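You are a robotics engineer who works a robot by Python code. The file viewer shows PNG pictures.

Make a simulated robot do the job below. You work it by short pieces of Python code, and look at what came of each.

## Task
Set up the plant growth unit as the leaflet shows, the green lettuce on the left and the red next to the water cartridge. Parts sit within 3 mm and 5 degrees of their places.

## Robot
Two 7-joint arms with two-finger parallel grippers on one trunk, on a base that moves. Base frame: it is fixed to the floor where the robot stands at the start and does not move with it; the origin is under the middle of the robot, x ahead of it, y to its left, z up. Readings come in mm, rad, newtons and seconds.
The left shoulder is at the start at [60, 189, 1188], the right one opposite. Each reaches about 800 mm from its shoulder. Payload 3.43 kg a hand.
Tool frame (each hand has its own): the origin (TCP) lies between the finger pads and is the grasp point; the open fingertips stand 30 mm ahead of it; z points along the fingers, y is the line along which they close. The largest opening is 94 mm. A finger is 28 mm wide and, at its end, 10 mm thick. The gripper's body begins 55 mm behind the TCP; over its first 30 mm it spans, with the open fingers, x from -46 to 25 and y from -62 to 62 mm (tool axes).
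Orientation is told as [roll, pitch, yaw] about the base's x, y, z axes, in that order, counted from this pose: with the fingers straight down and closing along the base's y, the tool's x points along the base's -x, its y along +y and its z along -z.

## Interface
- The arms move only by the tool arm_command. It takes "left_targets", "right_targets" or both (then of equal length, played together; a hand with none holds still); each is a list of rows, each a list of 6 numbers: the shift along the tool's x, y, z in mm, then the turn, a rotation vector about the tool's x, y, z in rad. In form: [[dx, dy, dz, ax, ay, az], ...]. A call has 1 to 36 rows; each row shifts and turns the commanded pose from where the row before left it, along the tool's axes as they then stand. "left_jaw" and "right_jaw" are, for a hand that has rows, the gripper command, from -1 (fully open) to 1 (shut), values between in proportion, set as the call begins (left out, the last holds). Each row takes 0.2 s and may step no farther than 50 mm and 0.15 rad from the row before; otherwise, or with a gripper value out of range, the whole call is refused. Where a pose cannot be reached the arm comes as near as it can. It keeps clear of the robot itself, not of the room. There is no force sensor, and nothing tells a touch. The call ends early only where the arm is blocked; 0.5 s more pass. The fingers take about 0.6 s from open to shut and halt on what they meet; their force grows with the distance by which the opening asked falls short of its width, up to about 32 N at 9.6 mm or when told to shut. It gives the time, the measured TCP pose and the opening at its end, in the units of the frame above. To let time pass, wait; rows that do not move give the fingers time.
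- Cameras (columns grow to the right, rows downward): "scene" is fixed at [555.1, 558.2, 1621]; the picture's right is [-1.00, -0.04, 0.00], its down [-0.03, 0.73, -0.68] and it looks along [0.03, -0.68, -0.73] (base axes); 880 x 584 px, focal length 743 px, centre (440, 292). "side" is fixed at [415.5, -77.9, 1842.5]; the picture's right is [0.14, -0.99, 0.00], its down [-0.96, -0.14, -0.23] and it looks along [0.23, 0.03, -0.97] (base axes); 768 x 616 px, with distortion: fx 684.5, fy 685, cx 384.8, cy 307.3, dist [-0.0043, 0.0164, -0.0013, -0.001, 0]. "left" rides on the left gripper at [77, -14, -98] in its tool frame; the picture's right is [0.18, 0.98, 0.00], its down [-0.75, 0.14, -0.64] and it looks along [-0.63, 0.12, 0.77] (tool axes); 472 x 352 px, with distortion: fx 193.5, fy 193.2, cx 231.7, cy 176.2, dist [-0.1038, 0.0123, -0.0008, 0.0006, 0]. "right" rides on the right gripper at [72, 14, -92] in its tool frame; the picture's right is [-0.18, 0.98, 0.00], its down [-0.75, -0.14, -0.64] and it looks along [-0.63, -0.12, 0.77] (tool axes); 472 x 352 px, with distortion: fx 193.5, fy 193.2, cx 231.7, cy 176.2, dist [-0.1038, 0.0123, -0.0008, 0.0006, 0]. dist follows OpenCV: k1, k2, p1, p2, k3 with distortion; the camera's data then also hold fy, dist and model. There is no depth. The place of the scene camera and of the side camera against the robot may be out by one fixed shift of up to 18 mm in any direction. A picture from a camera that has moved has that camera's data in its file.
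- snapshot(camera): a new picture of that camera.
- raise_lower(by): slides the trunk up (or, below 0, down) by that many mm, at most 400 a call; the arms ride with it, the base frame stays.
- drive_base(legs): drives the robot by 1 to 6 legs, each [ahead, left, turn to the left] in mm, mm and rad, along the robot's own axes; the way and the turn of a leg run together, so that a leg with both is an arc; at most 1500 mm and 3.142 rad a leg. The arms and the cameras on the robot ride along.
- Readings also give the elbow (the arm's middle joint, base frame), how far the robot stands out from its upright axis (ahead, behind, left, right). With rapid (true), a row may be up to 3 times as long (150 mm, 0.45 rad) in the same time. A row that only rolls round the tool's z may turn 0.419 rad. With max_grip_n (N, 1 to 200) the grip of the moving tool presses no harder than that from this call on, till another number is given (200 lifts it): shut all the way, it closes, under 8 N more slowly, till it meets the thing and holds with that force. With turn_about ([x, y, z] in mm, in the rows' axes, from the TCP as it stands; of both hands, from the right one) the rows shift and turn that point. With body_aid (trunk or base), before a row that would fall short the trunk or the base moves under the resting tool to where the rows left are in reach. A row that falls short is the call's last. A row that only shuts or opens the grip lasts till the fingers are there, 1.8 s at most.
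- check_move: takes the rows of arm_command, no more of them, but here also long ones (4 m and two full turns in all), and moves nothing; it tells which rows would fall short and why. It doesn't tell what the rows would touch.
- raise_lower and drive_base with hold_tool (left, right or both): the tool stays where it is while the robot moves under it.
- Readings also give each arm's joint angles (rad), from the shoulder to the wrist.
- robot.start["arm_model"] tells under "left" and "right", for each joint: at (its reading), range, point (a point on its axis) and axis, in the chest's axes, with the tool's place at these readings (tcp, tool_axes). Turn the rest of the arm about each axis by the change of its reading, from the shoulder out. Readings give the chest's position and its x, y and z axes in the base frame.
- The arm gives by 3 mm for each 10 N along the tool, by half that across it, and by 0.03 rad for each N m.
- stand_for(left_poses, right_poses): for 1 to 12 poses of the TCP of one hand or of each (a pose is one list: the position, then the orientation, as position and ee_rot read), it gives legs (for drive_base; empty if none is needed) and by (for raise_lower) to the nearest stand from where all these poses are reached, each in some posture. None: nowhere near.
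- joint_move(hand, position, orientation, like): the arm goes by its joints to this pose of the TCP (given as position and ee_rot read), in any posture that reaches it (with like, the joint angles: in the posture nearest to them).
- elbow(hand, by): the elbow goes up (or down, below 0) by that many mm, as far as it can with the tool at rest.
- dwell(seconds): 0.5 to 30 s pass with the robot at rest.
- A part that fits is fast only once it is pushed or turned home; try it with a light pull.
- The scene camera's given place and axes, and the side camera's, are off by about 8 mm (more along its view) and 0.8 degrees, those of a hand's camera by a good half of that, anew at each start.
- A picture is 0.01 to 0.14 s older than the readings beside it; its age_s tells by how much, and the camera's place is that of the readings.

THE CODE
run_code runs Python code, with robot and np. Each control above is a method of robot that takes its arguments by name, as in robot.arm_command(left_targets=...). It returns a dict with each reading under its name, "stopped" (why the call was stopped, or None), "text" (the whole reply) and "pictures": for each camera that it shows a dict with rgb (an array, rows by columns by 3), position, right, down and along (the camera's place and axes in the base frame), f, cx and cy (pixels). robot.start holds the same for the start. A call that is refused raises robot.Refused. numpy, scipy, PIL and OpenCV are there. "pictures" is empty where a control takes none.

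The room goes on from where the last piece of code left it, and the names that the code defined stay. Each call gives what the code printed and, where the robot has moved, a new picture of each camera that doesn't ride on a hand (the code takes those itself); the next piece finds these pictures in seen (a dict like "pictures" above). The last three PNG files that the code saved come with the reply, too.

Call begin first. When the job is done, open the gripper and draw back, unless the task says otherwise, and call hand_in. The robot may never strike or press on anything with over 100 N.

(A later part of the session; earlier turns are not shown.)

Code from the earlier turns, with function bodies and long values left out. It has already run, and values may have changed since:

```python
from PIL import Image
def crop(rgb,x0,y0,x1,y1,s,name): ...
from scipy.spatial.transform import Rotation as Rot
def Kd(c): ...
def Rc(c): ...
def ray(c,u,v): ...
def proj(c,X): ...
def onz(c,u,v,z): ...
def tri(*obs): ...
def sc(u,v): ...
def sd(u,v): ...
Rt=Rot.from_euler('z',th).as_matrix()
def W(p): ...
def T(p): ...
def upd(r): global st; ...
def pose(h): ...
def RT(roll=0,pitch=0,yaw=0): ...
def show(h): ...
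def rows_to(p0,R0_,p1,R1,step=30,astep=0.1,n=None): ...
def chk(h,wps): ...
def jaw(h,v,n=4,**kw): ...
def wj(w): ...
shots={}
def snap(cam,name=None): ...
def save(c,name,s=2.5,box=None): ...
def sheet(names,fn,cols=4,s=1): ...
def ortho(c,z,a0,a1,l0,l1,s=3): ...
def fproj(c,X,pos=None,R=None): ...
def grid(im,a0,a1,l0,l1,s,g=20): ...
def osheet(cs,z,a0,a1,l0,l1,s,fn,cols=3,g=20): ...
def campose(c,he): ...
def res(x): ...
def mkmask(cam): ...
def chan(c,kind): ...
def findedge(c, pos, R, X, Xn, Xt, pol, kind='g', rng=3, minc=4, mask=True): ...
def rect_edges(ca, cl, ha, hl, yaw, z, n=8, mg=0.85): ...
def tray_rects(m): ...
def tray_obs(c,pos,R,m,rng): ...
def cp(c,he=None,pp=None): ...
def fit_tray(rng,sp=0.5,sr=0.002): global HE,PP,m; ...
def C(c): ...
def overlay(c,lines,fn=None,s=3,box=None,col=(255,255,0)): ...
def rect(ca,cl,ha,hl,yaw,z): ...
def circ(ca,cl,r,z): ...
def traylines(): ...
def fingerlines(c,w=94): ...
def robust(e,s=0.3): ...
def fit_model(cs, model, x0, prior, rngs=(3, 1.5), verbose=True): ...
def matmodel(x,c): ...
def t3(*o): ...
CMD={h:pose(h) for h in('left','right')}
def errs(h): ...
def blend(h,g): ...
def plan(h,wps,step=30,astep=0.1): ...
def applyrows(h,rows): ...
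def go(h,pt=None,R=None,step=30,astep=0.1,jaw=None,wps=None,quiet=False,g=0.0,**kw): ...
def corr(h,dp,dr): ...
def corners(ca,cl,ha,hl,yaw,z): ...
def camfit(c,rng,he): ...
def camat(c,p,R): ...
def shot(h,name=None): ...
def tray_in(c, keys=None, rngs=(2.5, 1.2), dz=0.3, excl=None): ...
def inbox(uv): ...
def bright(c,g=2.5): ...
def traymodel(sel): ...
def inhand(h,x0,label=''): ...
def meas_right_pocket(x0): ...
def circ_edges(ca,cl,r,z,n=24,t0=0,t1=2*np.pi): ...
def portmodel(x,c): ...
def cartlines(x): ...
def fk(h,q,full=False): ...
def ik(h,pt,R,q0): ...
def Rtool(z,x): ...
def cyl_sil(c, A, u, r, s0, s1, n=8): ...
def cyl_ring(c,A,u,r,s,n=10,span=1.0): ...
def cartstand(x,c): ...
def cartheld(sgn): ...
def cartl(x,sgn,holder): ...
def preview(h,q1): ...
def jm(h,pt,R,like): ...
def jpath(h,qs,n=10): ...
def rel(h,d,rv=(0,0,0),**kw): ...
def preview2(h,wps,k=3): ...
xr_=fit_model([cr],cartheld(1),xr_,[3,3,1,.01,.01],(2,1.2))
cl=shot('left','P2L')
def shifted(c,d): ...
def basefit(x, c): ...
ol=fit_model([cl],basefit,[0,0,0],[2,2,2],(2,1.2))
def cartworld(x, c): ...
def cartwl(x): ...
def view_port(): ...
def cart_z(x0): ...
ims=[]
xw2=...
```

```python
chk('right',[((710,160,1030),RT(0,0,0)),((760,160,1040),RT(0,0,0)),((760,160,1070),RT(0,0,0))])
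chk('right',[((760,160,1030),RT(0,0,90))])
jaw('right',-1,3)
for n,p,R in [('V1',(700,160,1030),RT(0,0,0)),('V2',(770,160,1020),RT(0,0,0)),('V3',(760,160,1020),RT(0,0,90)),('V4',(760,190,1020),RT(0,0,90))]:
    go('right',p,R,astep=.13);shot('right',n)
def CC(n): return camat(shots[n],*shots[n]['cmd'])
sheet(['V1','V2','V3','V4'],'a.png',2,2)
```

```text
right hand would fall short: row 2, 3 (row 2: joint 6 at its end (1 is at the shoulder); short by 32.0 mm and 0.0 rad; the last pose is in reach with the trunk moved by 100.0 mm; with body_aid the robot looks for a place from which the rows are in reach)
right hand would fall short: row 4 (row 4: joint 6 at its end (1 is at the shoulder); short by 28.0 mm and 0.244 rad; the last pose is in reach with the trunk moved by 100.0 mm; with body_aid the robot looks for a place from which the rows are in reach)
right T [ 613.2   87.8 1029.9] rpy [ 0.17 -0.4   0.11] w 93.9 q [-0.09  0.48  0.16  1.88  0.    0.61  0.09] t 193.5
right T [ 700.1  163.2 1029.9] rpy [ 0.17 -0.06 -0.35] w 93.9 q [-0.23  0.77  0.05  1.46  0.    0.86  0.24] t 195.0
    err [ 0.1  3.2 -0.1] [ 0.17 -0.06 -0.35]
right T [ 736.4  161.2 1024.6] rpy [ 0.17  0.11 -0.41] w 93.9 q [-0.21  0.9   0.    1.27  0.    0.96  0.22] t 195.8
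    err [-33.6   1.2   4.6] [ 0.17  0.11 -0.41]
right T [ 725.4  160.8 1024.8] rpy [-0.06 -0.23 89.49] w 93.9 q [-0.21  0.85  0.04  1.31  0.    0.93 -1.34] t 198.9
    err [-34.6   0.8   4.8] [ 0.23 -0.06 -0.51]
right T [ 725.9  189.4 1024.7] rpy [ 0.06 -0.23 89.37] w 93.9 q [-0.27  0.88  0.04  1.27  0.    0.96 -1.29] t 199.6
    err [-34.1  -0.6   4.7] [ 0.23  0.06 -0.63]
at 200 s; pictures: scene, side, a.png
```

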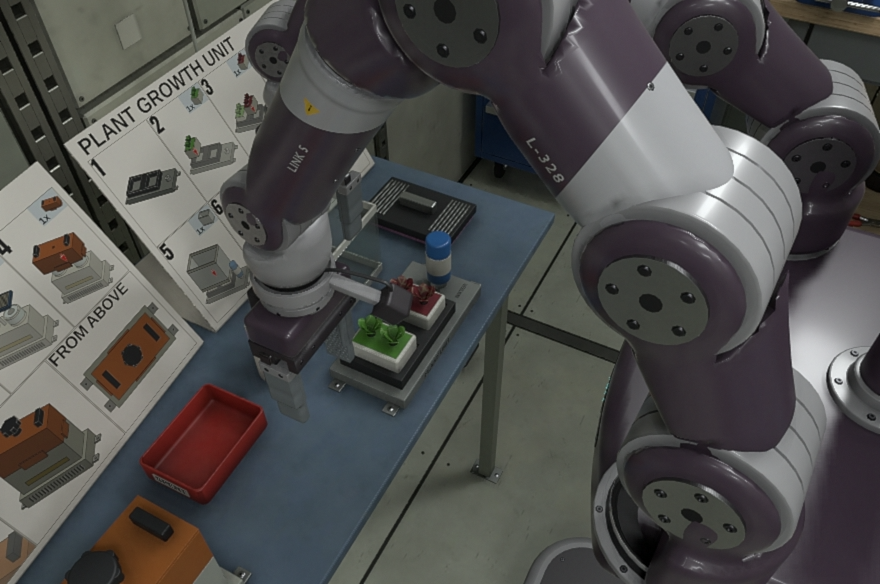

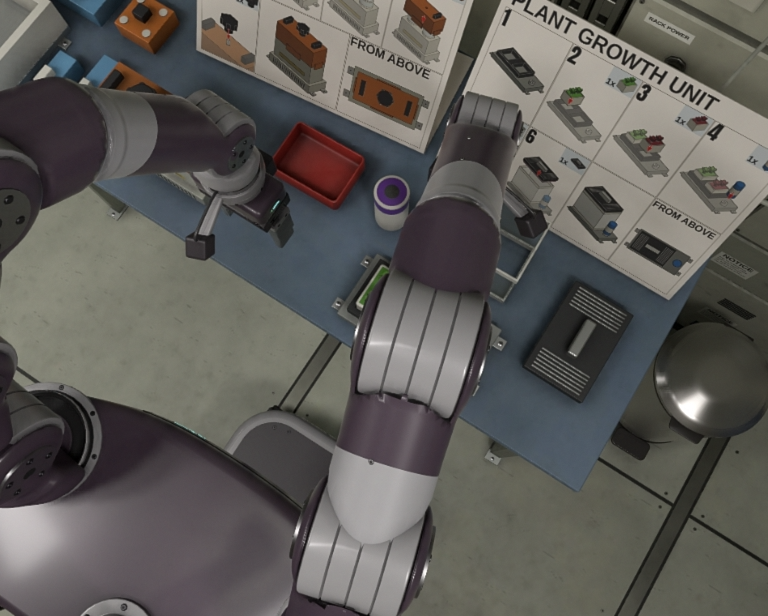

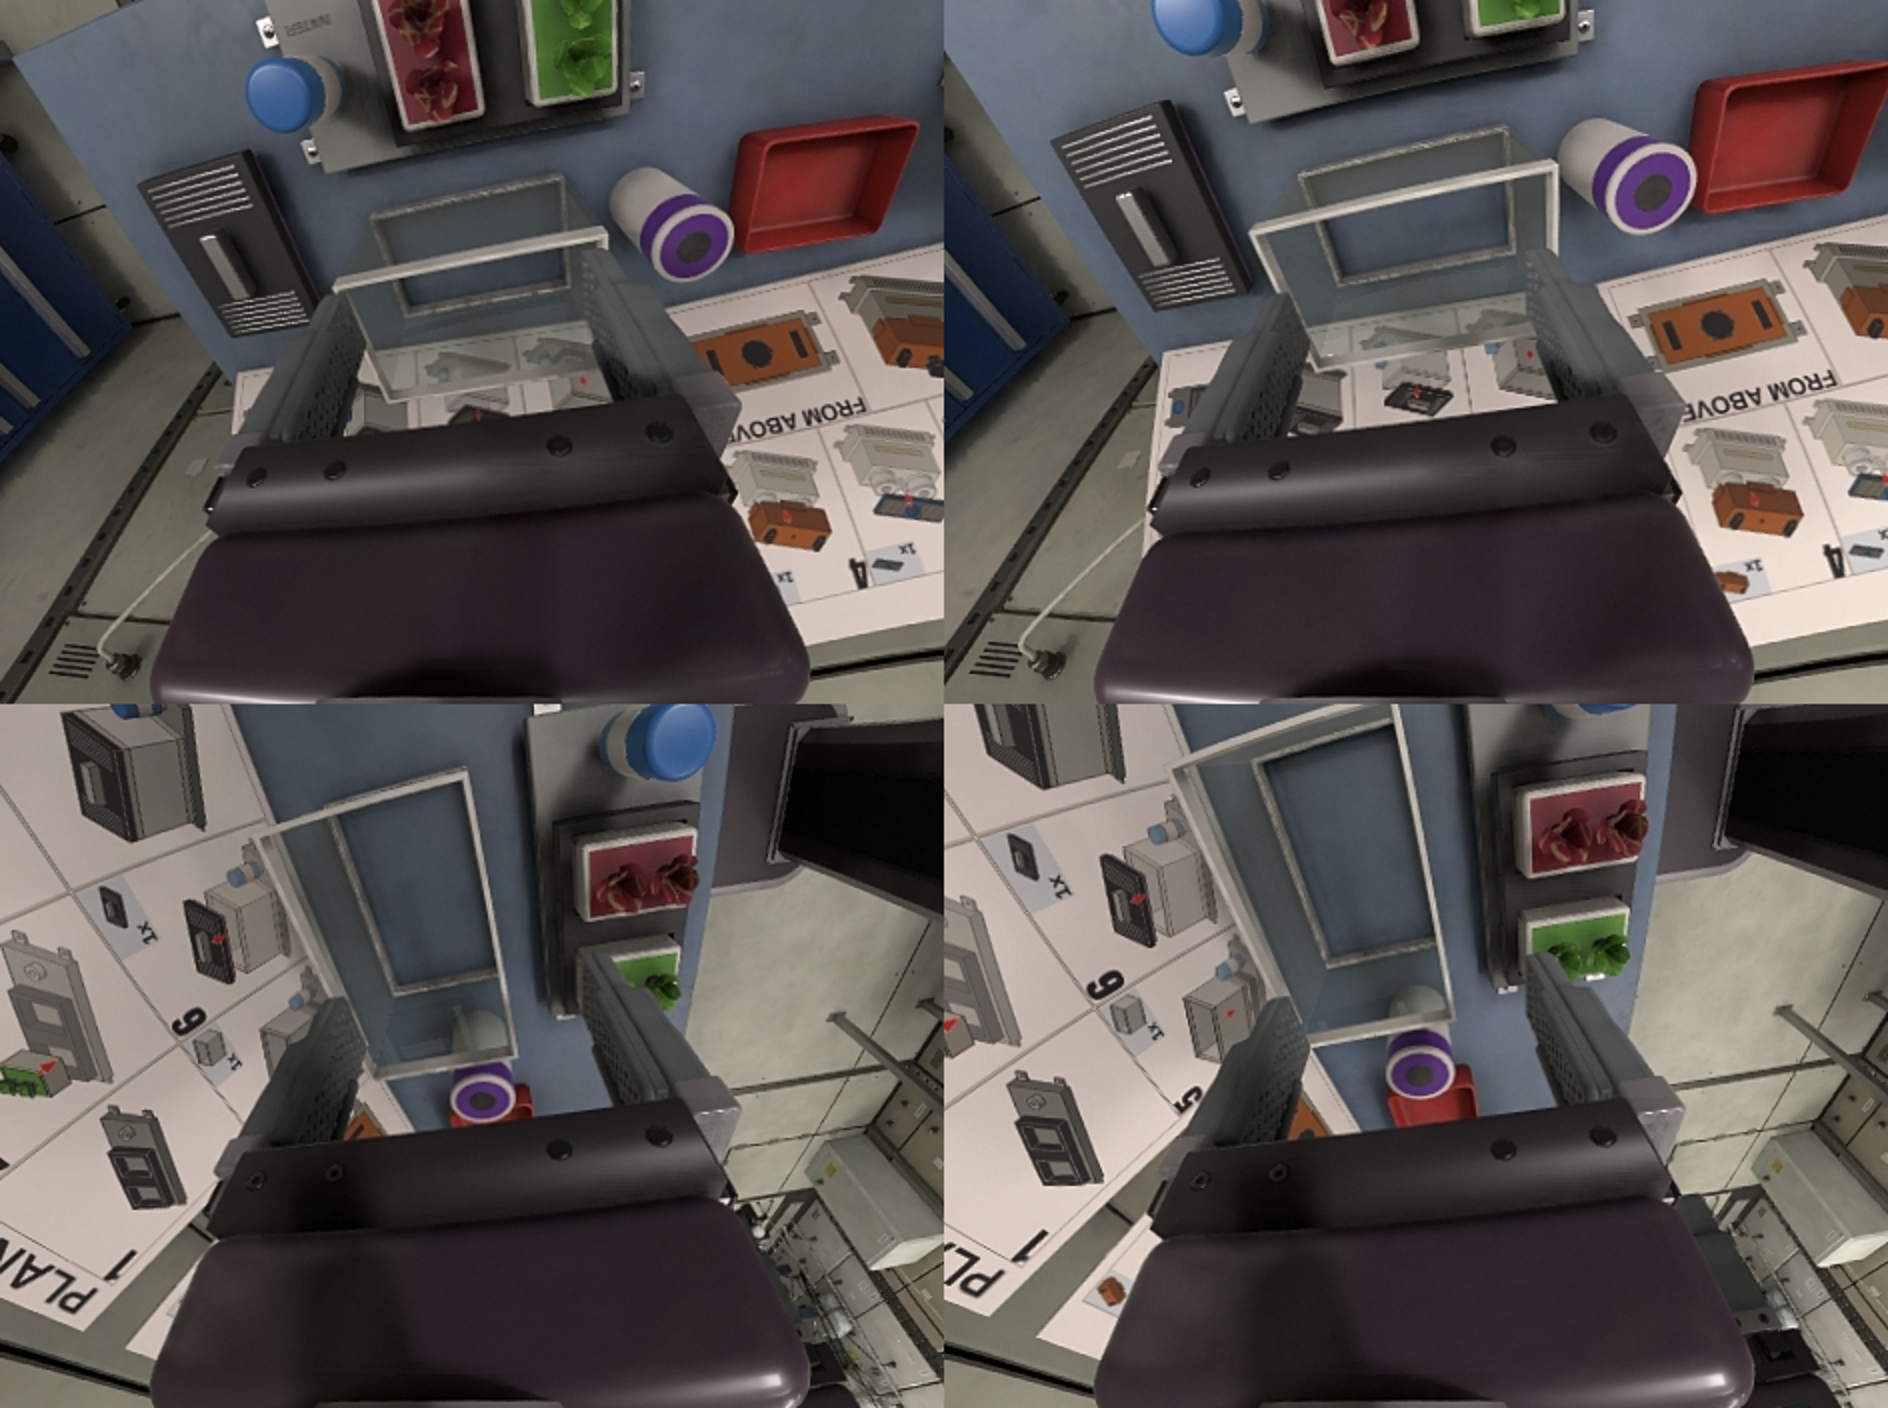

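```python
CMD['right']=pose('right')
osheet([C(n) for n in ['V1','V2','V3','V4']],945,690,830,60,260,4.6,'a.png',2,10)
osheet([C(n) for n in ['V1','V2','V3','V4']],826,690,830,60,260,4.6,'b.png',2,10)
```

```text
at 200 s; pictures: a.png, b.png
```

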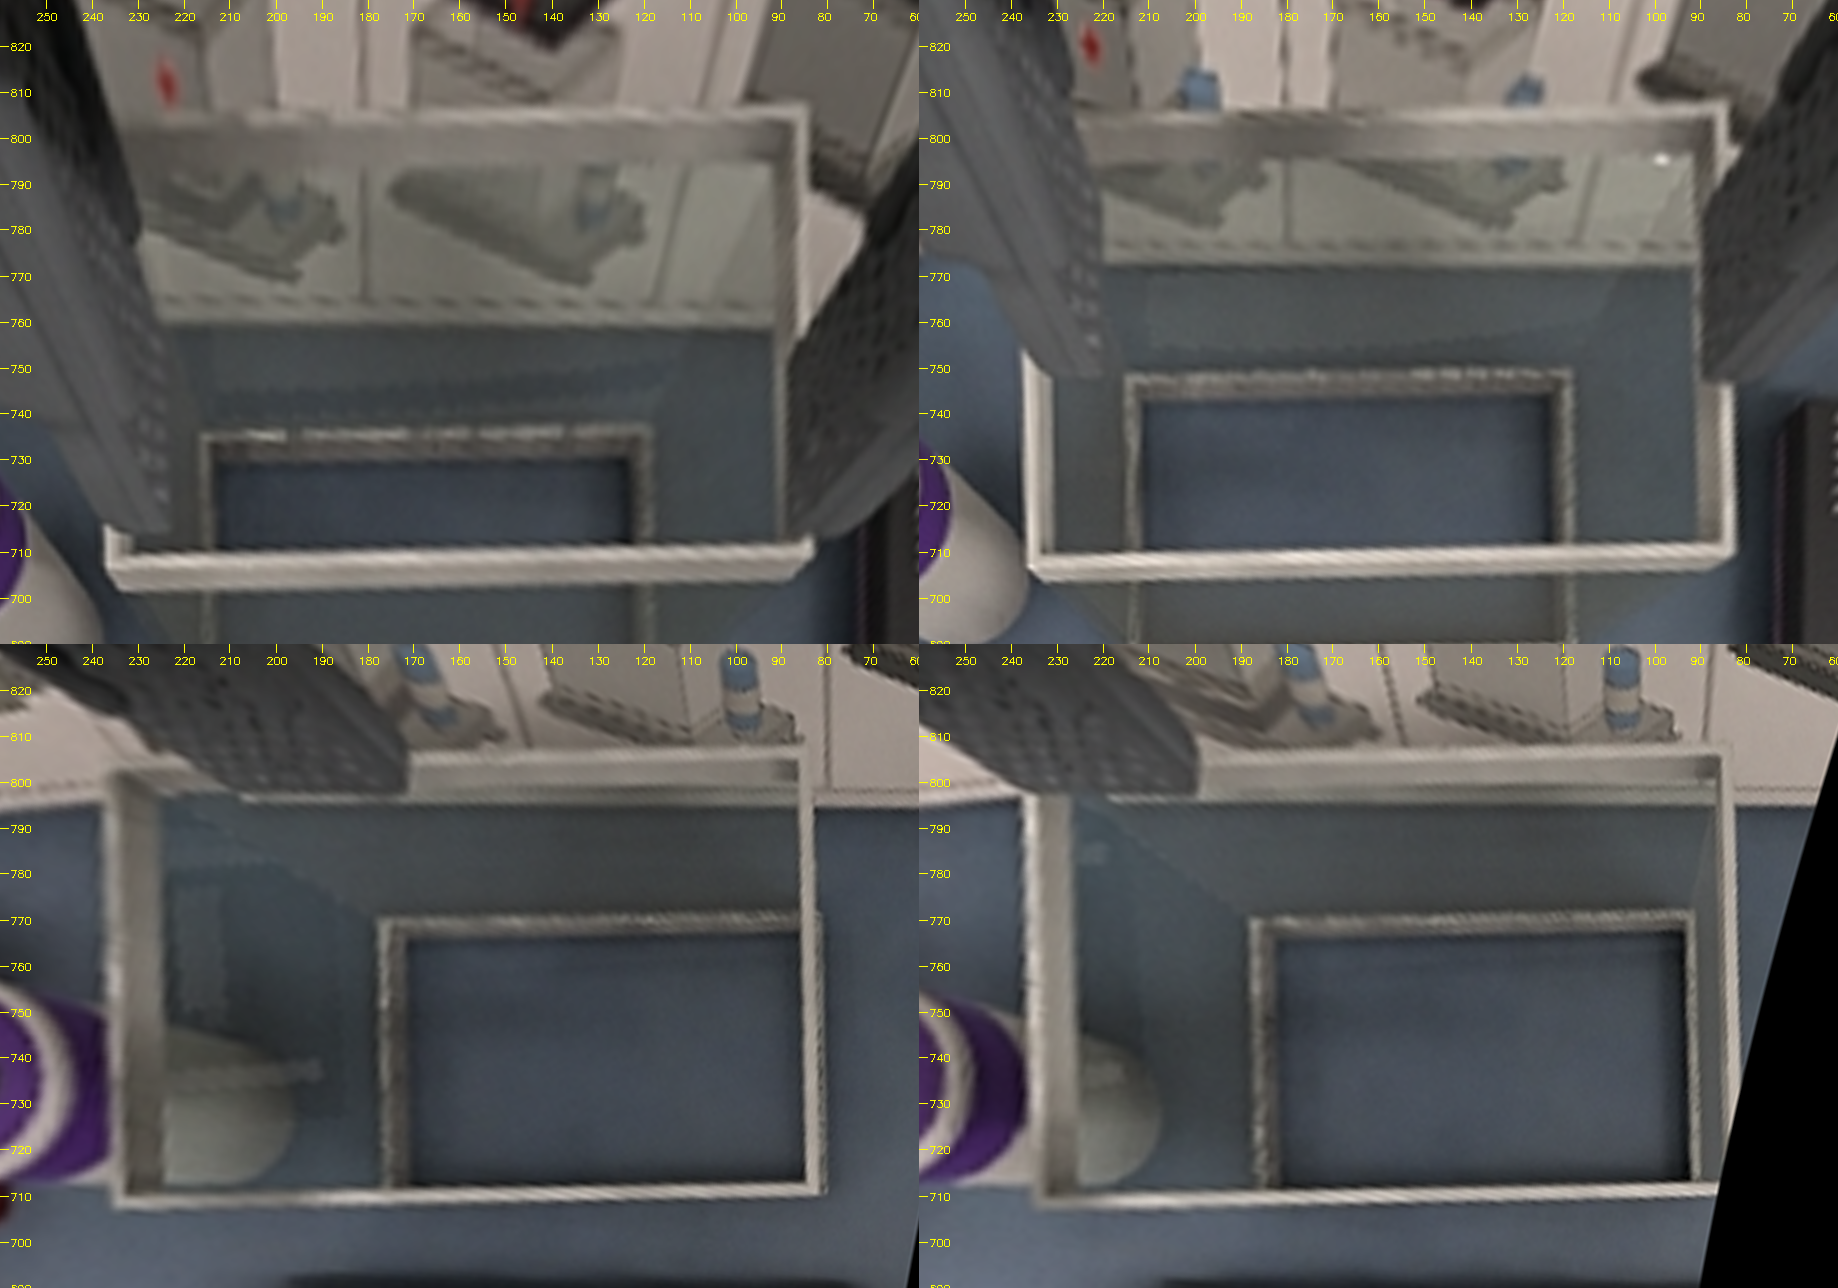

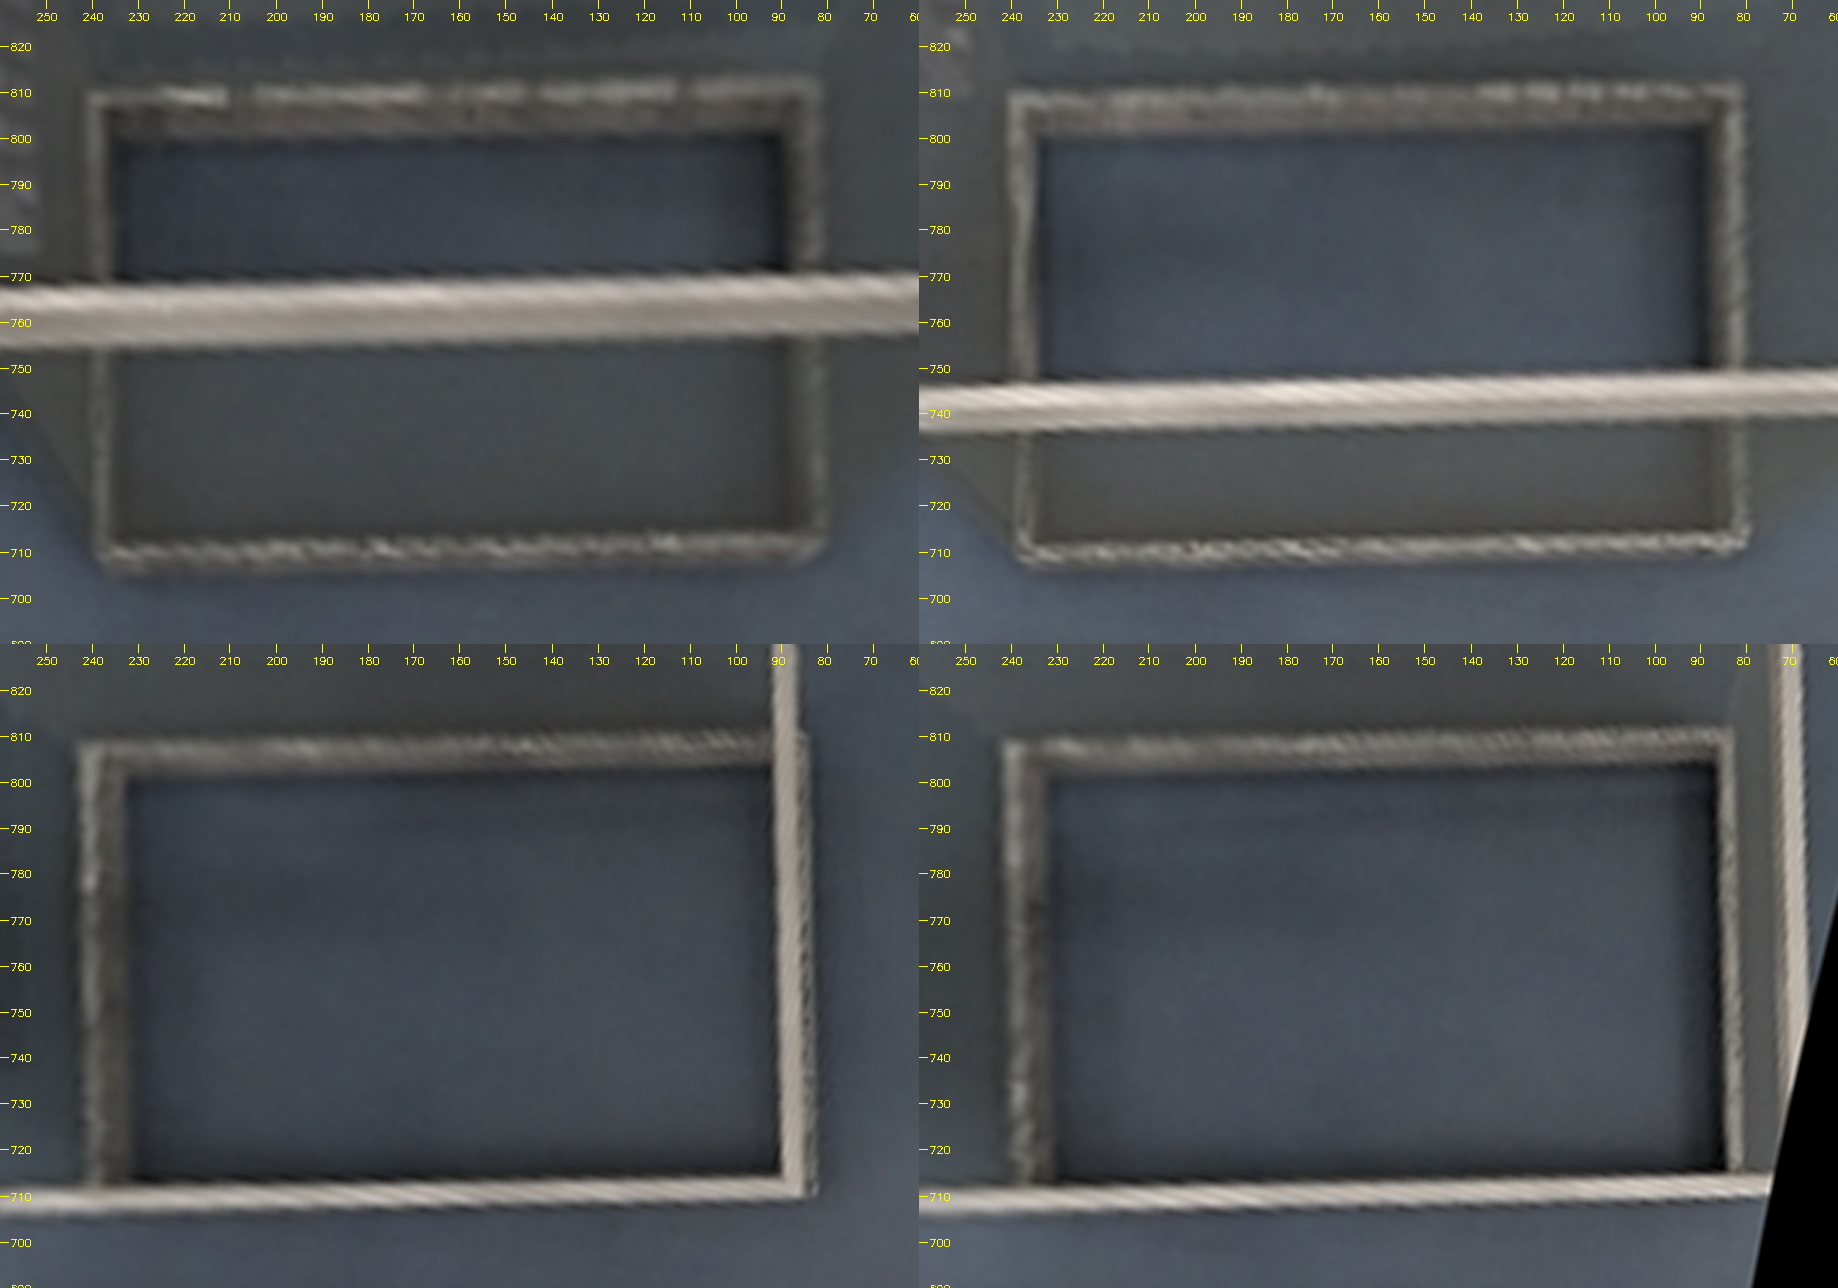

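```python
def cover_edges(c,Pc,Rcv,Ha,Hl,t,H,hb,skip=()):
    # Pc: centre of bottom (world), Rcv: axes (world)
    out=[];s=np.linspace(-.88,.88,12);v=(c['position']-Pc)@Rcv
    for bi,(z0,z1) in enumerate(((0,hb),(H-hb,H))):
        for wi,(nx,ny) in enumerate(((1,0),(-1,0),(0,1),(0,-1))):
            n=np.array([nx,ny,0.]);tt=np.array([abs(ny),abs(nx),0.]);hw=Ha if nx else Hl;ht=Hl if nx else Ha
            d=v@n-hw
            if d>0: E=[(hw-t,z1,-1),(hw,z0,1)]
            elif d<-t: E=[(hw,z1,1),(hw-t,z0,-1)]
            else: E=[(hw,z1,1),(hw-t,z1,-1)]
            if v[2]<z1: E=[(hw,z1,0),(hw,z0,0)]
            for ei,(r,z,sg) in enumerate(E):
                X=Pc+(r*n+s[:,None]*ht*tt+[0,0,z])@Rcv.T
                oth=E[1-ei];dn=(r-oth[0])*n+np.array([0,0,z-oth[1]]);dn=Rcv@dn/np.linalg.norm(dn)
                out.append((X,X+dn,X+Rcv@tt,-1,'r',None if (bi,wi) in skip or (bi,wi,ei) in skip else 10))
    return out
def cover_lines(Pc,Rcv,Ha,Hl,t,H,hb,inner=True):
    q=np.array([[1,1],[1,-1],[-1,-1],[-1,1],[1,1]])
    return [Pc+np.c_[q*[Ha-dt,Hl-dt],np.full(5,z)]@Rcv.T for dt,z in((0,0),(0,H))+(((t,0),(t,H)) if inner else ())]
def cov0(x,c): return cover_edges(c,W(x[:3]),Rt@Rot.from_euler('z',x[3]).as_matrix(),*x[4:],skip=((1,0),))
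cs=[C(n) for n in['V1','V2','V3','V4','R2','R4','R7','R11','L2','L5','L8','L12','L1']]
xv=fit_model(cs,cov0,[758,160,821,.02,50,78,2.5,120,10],[3,3,3,.03,3,3,1,5,3],(3,2,1.2))
ims=[overlay(c,cover_lines(W(xv[:3]),Rt@Rot.from_euler('z',xv[3]).as_matrix(),*xv[4:]),None,4,(100,0,340,210)) for c in cs[1:3]]
Image.fromarray(np.hstack(ims)).save('a.png')
go('right',(690,160,1030),RT(0,0,90))
r=upd(robot.raise_lower(by=80));
for h in('left','right'): CMD[h]=(CMD[h][0]+[0,0,80],CMD[h][1]);show(h);print(errs(h))
chk('right',[((710,160,1000),RT(0,0,91)),((710,160,930),RT(0,0,91)),((710,160,1060),RT(0,0,91)),((565,199,1060),RT(0,0,90)),((565,199,950),RT(0,0,90))])
```

```text
n 1170 mad px 0.23 [758.226 160.95  819.436   0.019  49.644  77.88    2.744 124.51   12.513]
right T [ 691.   161.2 1030.9] rpy [-0.4   0.11 90.35] w 93.9 q [-0.23  0.72  0.1   1.48 -0.    0.83 -1.34] t 200.4
    err [1.  1.2 0.9] [-0.11 -0.4   0.35]
left T [ 580.1  402.6 1117.1] rpy [-0.29  0.17 -0.07] w 69.6 q [-0.08  0.37  0.21  1.99  0.01  0.58  0.06] t 201.8
(array([ 0.097,  2.599, -2.9  ]), array([-0.005,  0.003, -0.001]))
right T [ 690.6  160.4 1110.3] rpy [ 0.    0.17 90.35] w 93.9 q [-0.23  0.74  0.06  1.51 -0.01  0.83 -1.34] t 201.8
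(array([0.611, 0.423, 0.3  ]), array([-0.003, -0.   ,  0.006]))
every row is in reach
at 202 s; pictures: scene, side, a.png
```

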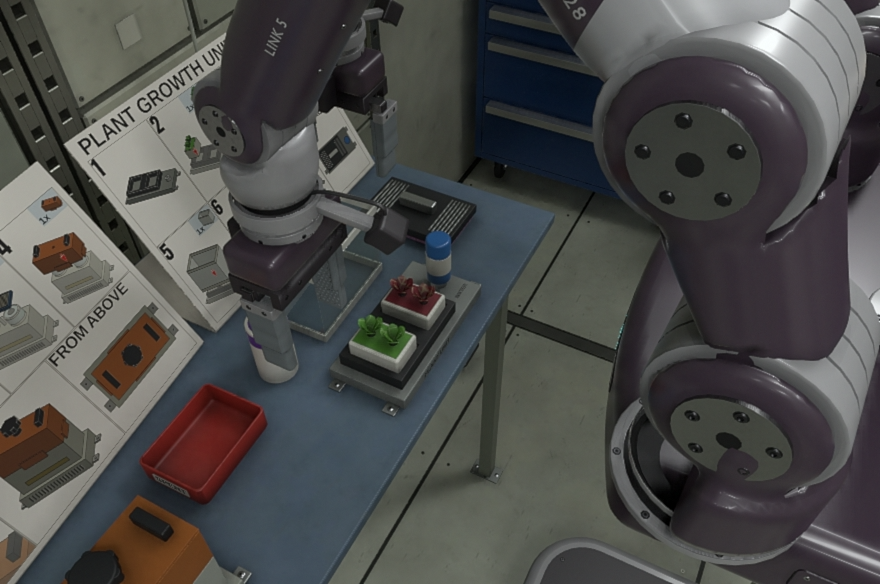

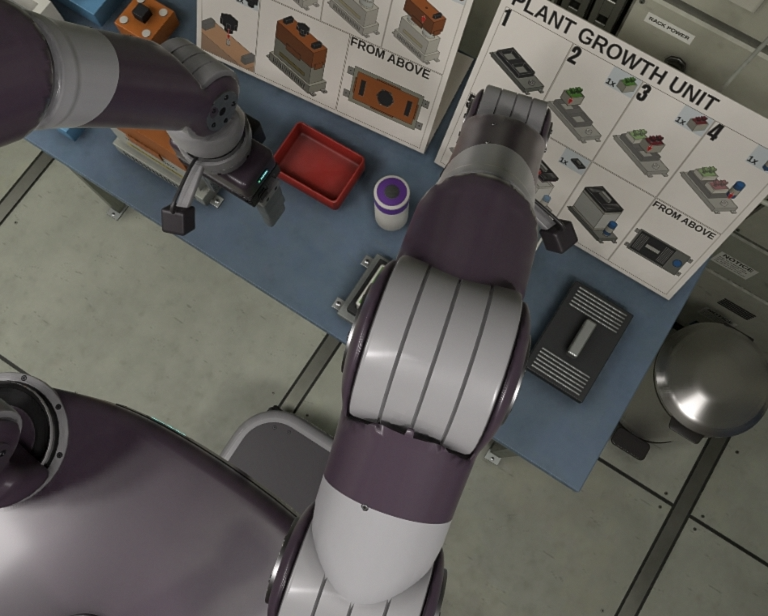

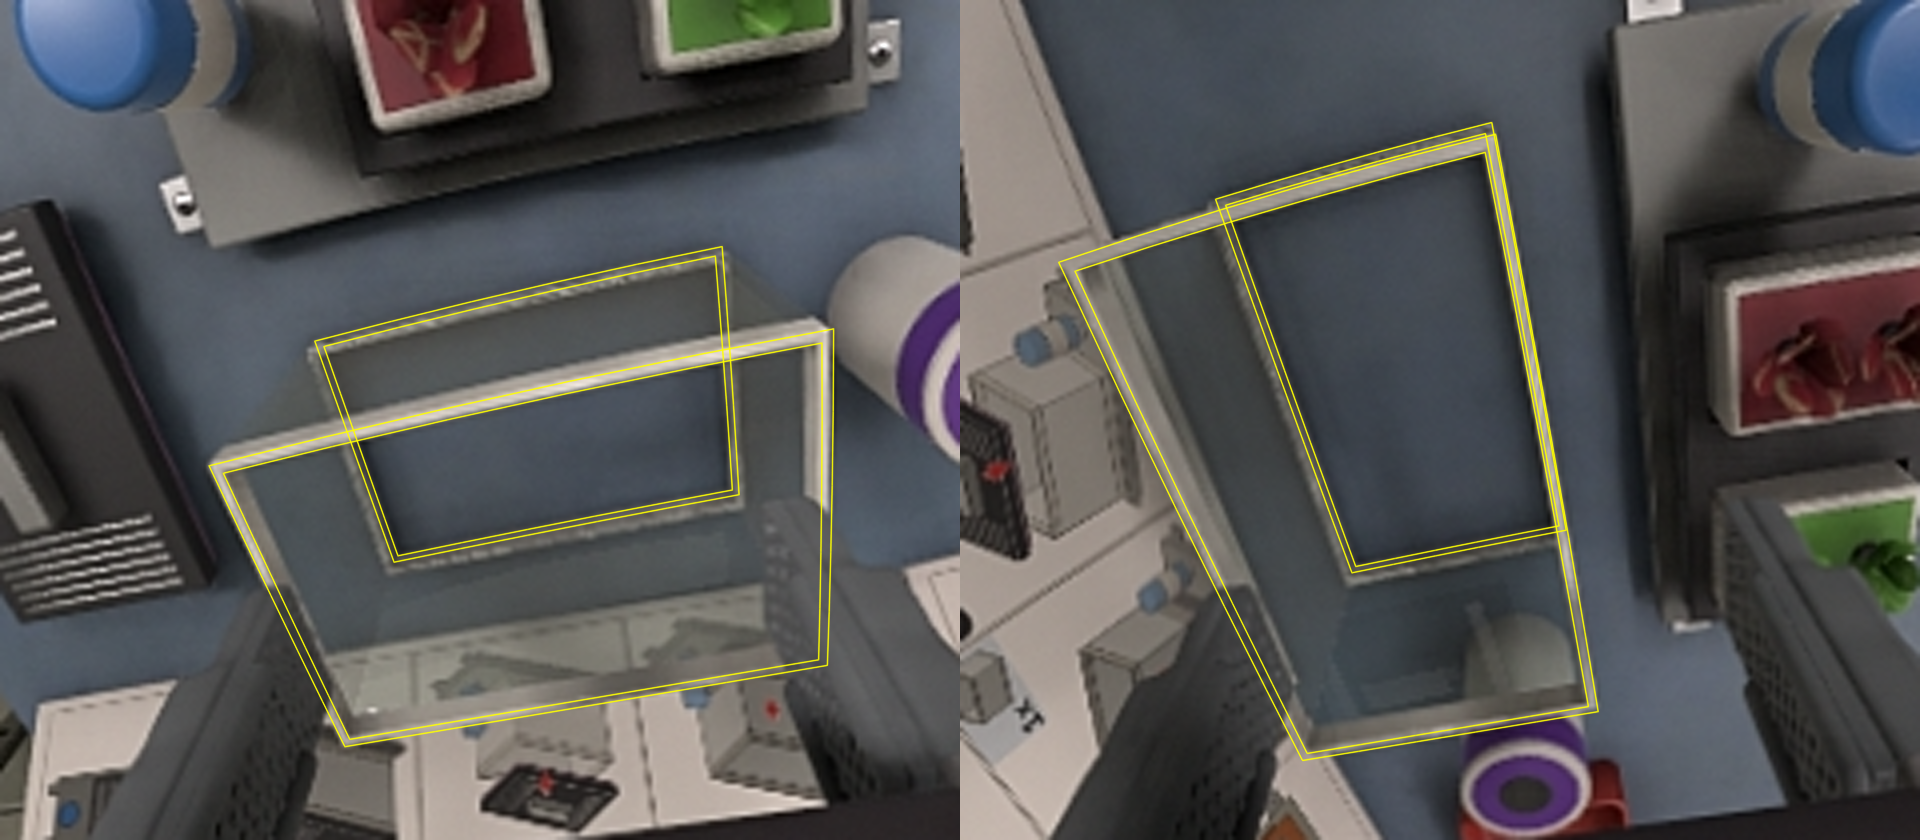

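```python
blend('right',.6);blend('left',.8)
go('right',(709.9,160,1040),RT(0,0,91.1),jaw=wj(34),g=.3)
go('right',(709.9,160,990),step=15,g=.3)
c=shot('right','V5');c['mask']=False
def cov1(x,c): return cover_edges(c,W((x[0],x[1],xv[2]+x[3])),Rt@Rot.from_euler('z',x[2]).as_matrix(),*xv[4:],skip=c.get('skip',()))
x=fit_model([c],cov1,[xv[0],xv[1],xv[3],0],[3,3,.03,1],(2.5,1.2))
overlay(c,cover_lines(W((x[0],x[1],xv[2]+x[3])),Rt@Rot.from_euler('z',x[2]).as_matrix(),*xv[4:])+fingerlines(c,34),'a.png',5,(70,0,360,230))
```

```text
right T [ 709.4  159.5 1041.1] rpy [ 0.   -0.06 91.09] w 45.7 q [-0.22  0.91  0.09  1.39 -0.    0.74 -1.36] t 203.2
    err [-0.5 -0.5  1.1] [ 0.06  0.   -0.01]
right T [708.1 160.3 990.2] rpy [ 0.11  0.   91.09] w 34.3 q [-0.22  1.01  0.13  1.34 -0.    0.67 -1.36] t 204.5
    err [-1.8  0.3  0.2] [-0.02  0.11 -0.01]
n 136 mad px 0.18 [757.619 160.519   0.02    0.566]
at 205 s; pictures: scene, side, a.png
```

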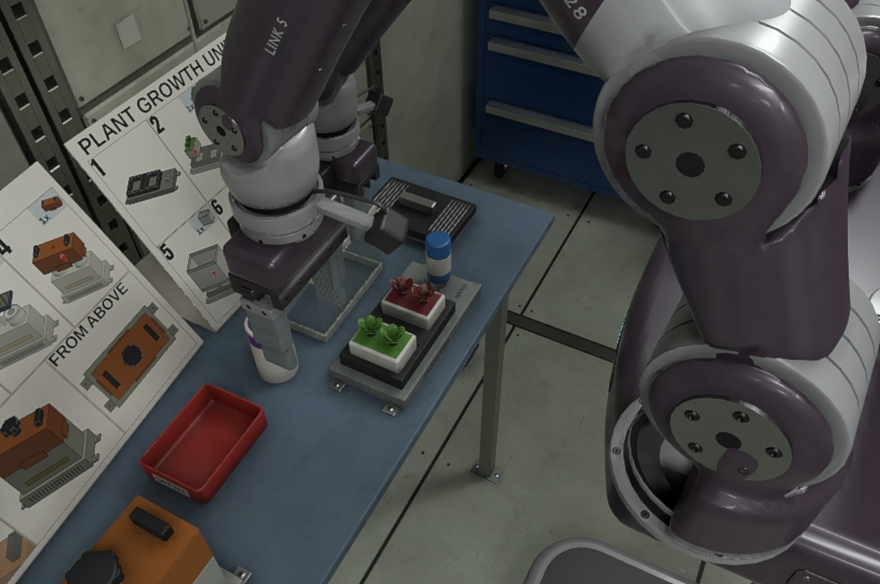

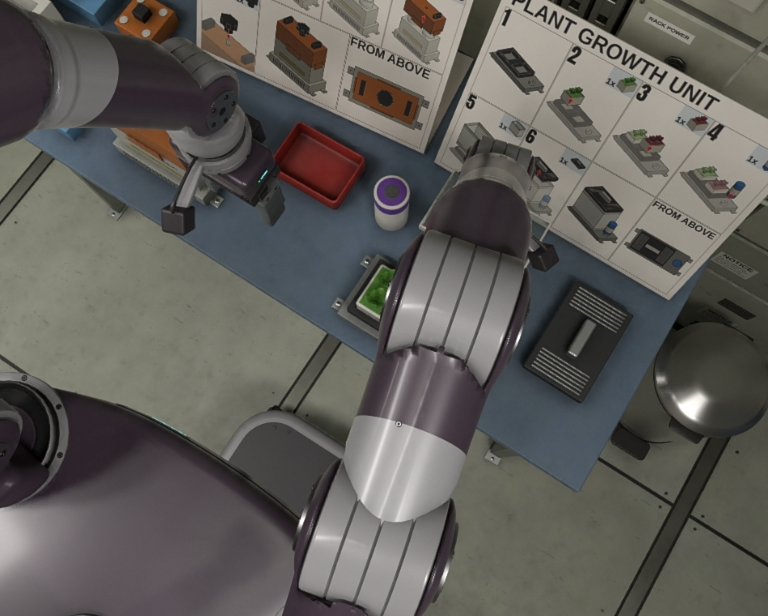

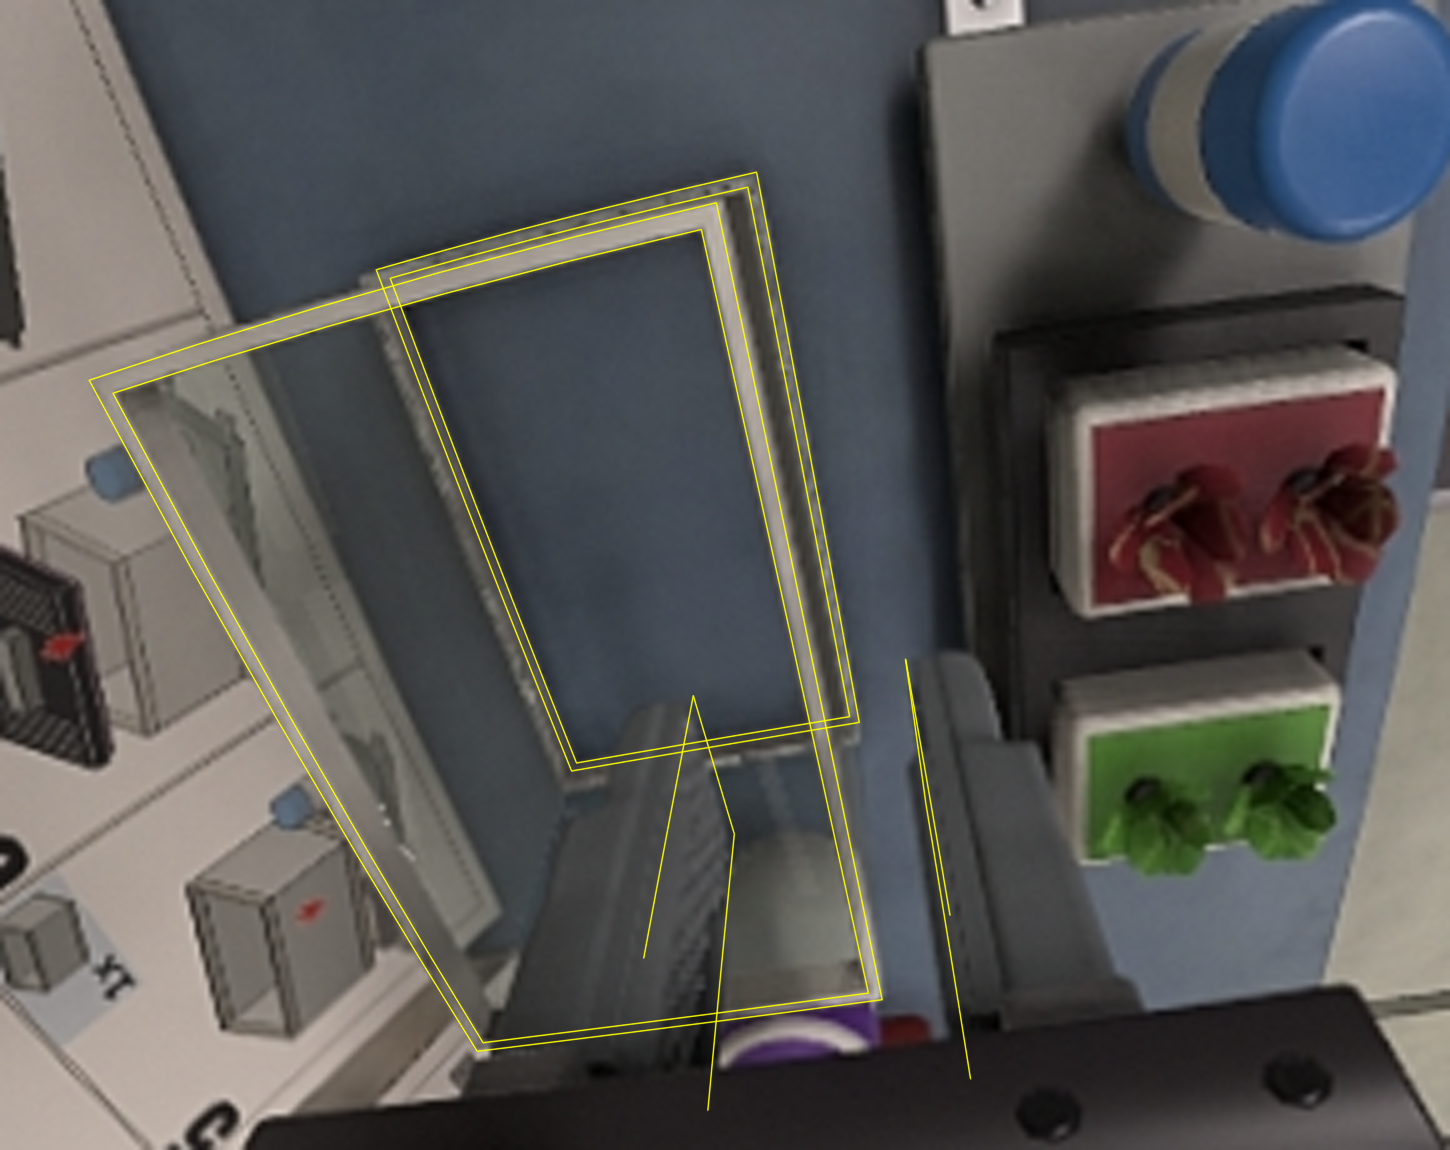

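```python
go('right',(709.3,159.6,936),RT(0,0,91.1),step=10)
c=shot('right','V6');c['mask']=False
x=fit_model([c],cov1,x,[3,3,.03,1],(2.5,1.2))
go('right',(x[0]-48.3,159.6,936),jaw=wj(12))
jaw('right',1,6,max_grip_n=32)
c=shot('right','V7');c['mask']=False
p,R=CMD['right'];Pc=W((x[0],x[1],xv[2]+x[3]));Rcv=Rt@Rot.from_euler('z',x[2]).as_matrix()
G0=(R.T@(Pc-p),R.T@Rcv)
def heldpose(y,holder):
    p,R=holder;Rv=R@G0[1];g=p+Rv@y[:3];dR=Rv@Rot.from_rotvec(y[3:6]).as_matrix()
    return g+dR@(G0[1].T@G0[0]),dR
def covheld(y,c): return cover_edges(c,*heldpose(y,c.get('holder',c['tool'])),*xv[4:],skip=c.get('skip',()))
yv=fit_model([c],covheld,np.zeros(6),[1,2,2,.03,.03,.02],(2.5,1.2))
go('right',(T(CMD['right'][0])[0],159.6,956),step=7)
c=shot('right','V8');c['mask']=False
yv=fit_model([c],covheld,yv,[1,2,2,.03,.03,.02],(4,2.5,1.2))
overlay(c,cover_lines(*heldpose(yv,c['tool']),*xv[4:]),'a.png',4,(0,0,400,240))
```

```text
right T [709.8 160.9 937.1] rpy [ 0.06  0.   90.98] w 34.3 q [-0.22  1.14  0.15  1.25 -0.    0.61 -1.36] t 206.1
    err [0.5 1.3 1.1] [-0.    0.06 -0.12]
n 118 mad px 0.2 [756.87  160.205   0.02    0.423]
right T [709.5 161.2 937.2] rpy [ 0.23  0.11 91.15] w 11.6 q [-0.22  1.14  0.15  1.25 -0.    0.61 -1.36] t 206.8
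    err [0.9 1.6 1.2] [-0.12  0.23  0.05]
right T [710.8 160.  936.3] rpy [-0.17 -0.17 91.09] w 6.8 q [-0.22  1.13  0.15  1.26 -0.    0.59 -1.36] t 208.4
n 114 mad px 0.09 [ 0.173 -0.152 -0.098  0.005  0.004  0.003]
right T [709.2 158.9 956.2] rpy [-0.06 -0.29 91.09] w 6.8 q [-0.22  1.08  0.15  1.29  0.    0.61 -1.37] t 209.4
    err [ 0.6 -0.7  0.2] [ 0.29 -0.05 -0.01]
n 111 mad px 0.15 [ 0.166 -0.149  0.123  0.004  0.009  0.002]
at 209 s; pictures: scene, side, a.png
```

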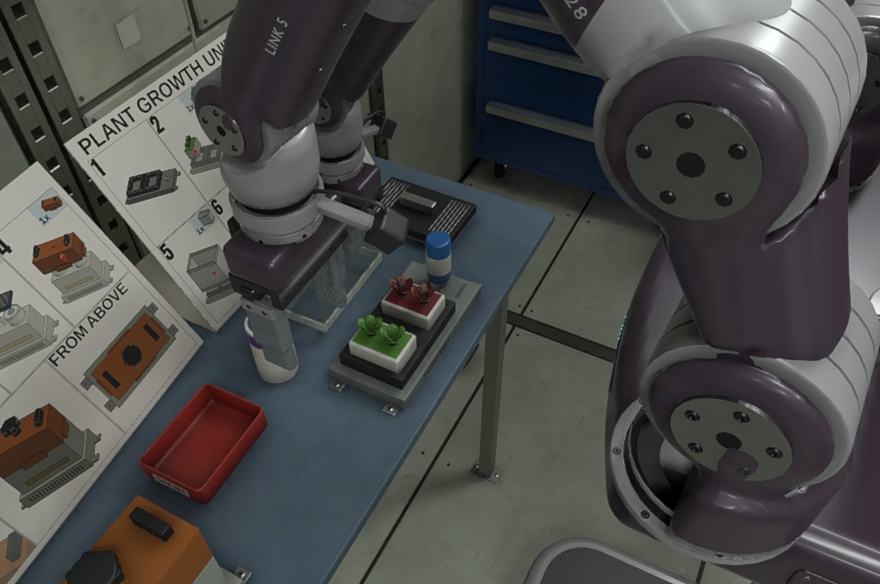

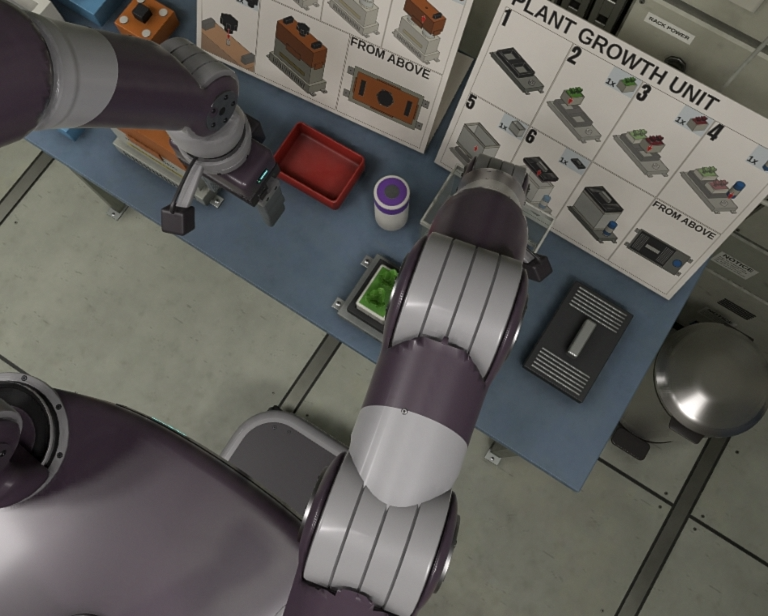

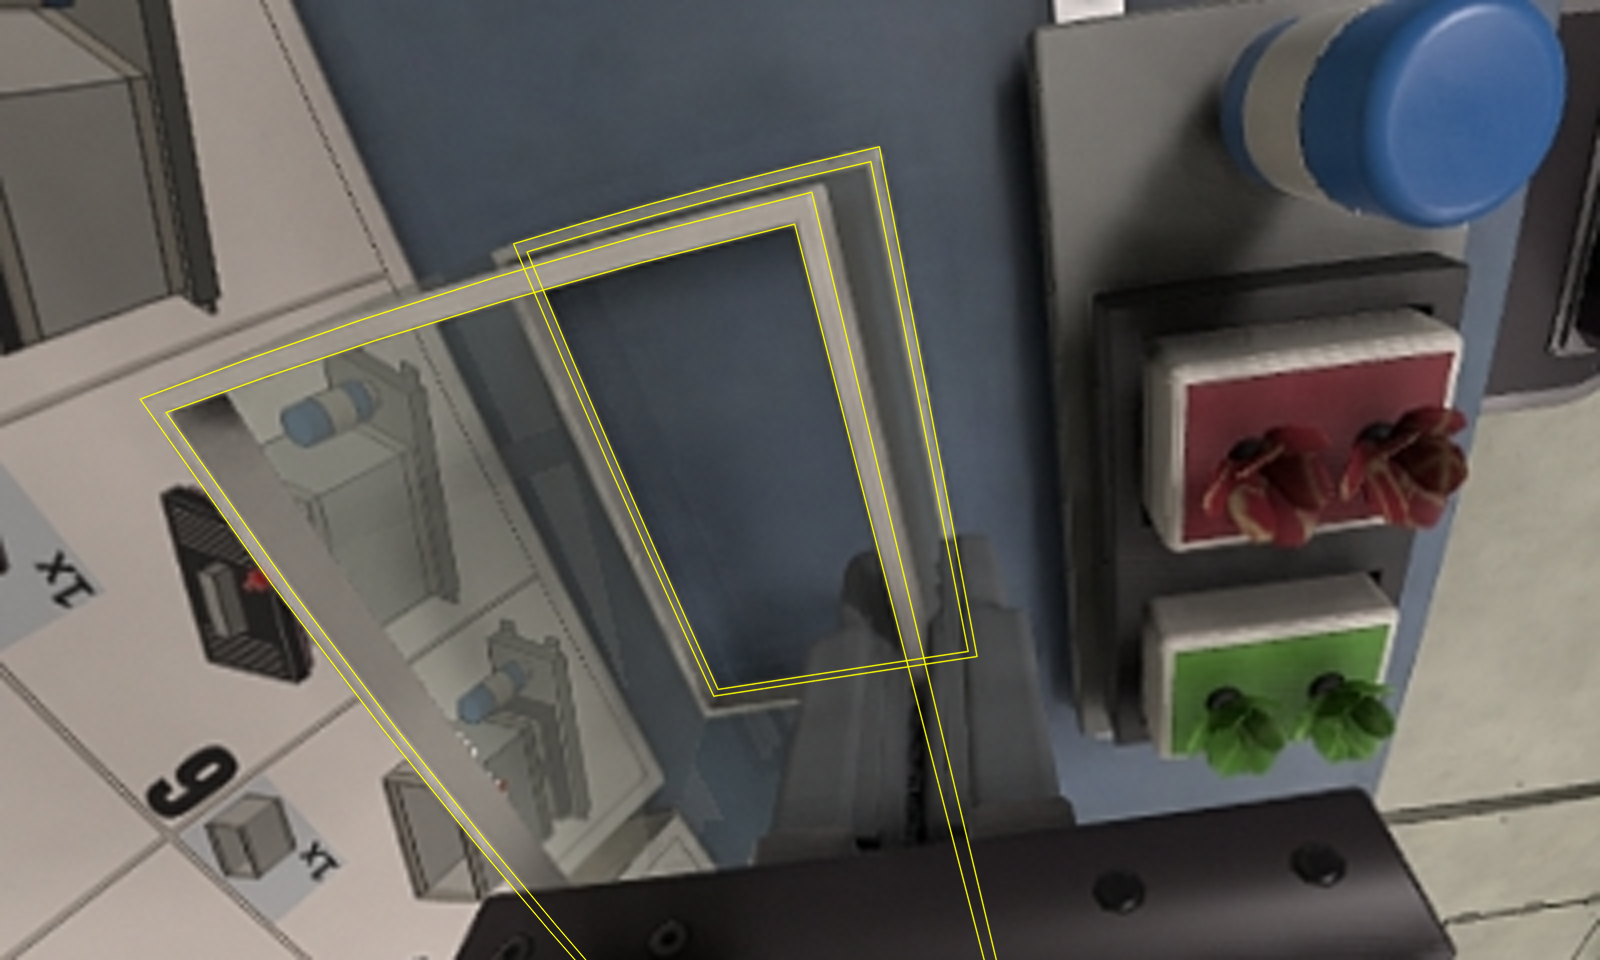

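```python
overlay(bright(c,1.8),fingerlines(c,6.8),'a.png',10,(180,110,290,225))
jaw('right',1,5)
c2=shot('right');c2['mask']=False
yv2=fit_model([c2],covheld,yv,[1,2,2,.03,.03,.02],(2.5,1.2))
overlay(bright(c2,1.8),[],'b.png',10,(180,110,290,225))
```

```text
right T [709.3 158.9 955.9] rpy [-0.06 -0.29 91.09] w 6.8 q [-0.22  1.08  0.15  1.29  0.    0.61 -1.37] t 210.5
n 110 mad px 0.16 [ 0.141 -0.171  0.154  0.005  0.011  0.002]
at 211 s; pictures: scene, side, a.png, b.png
```

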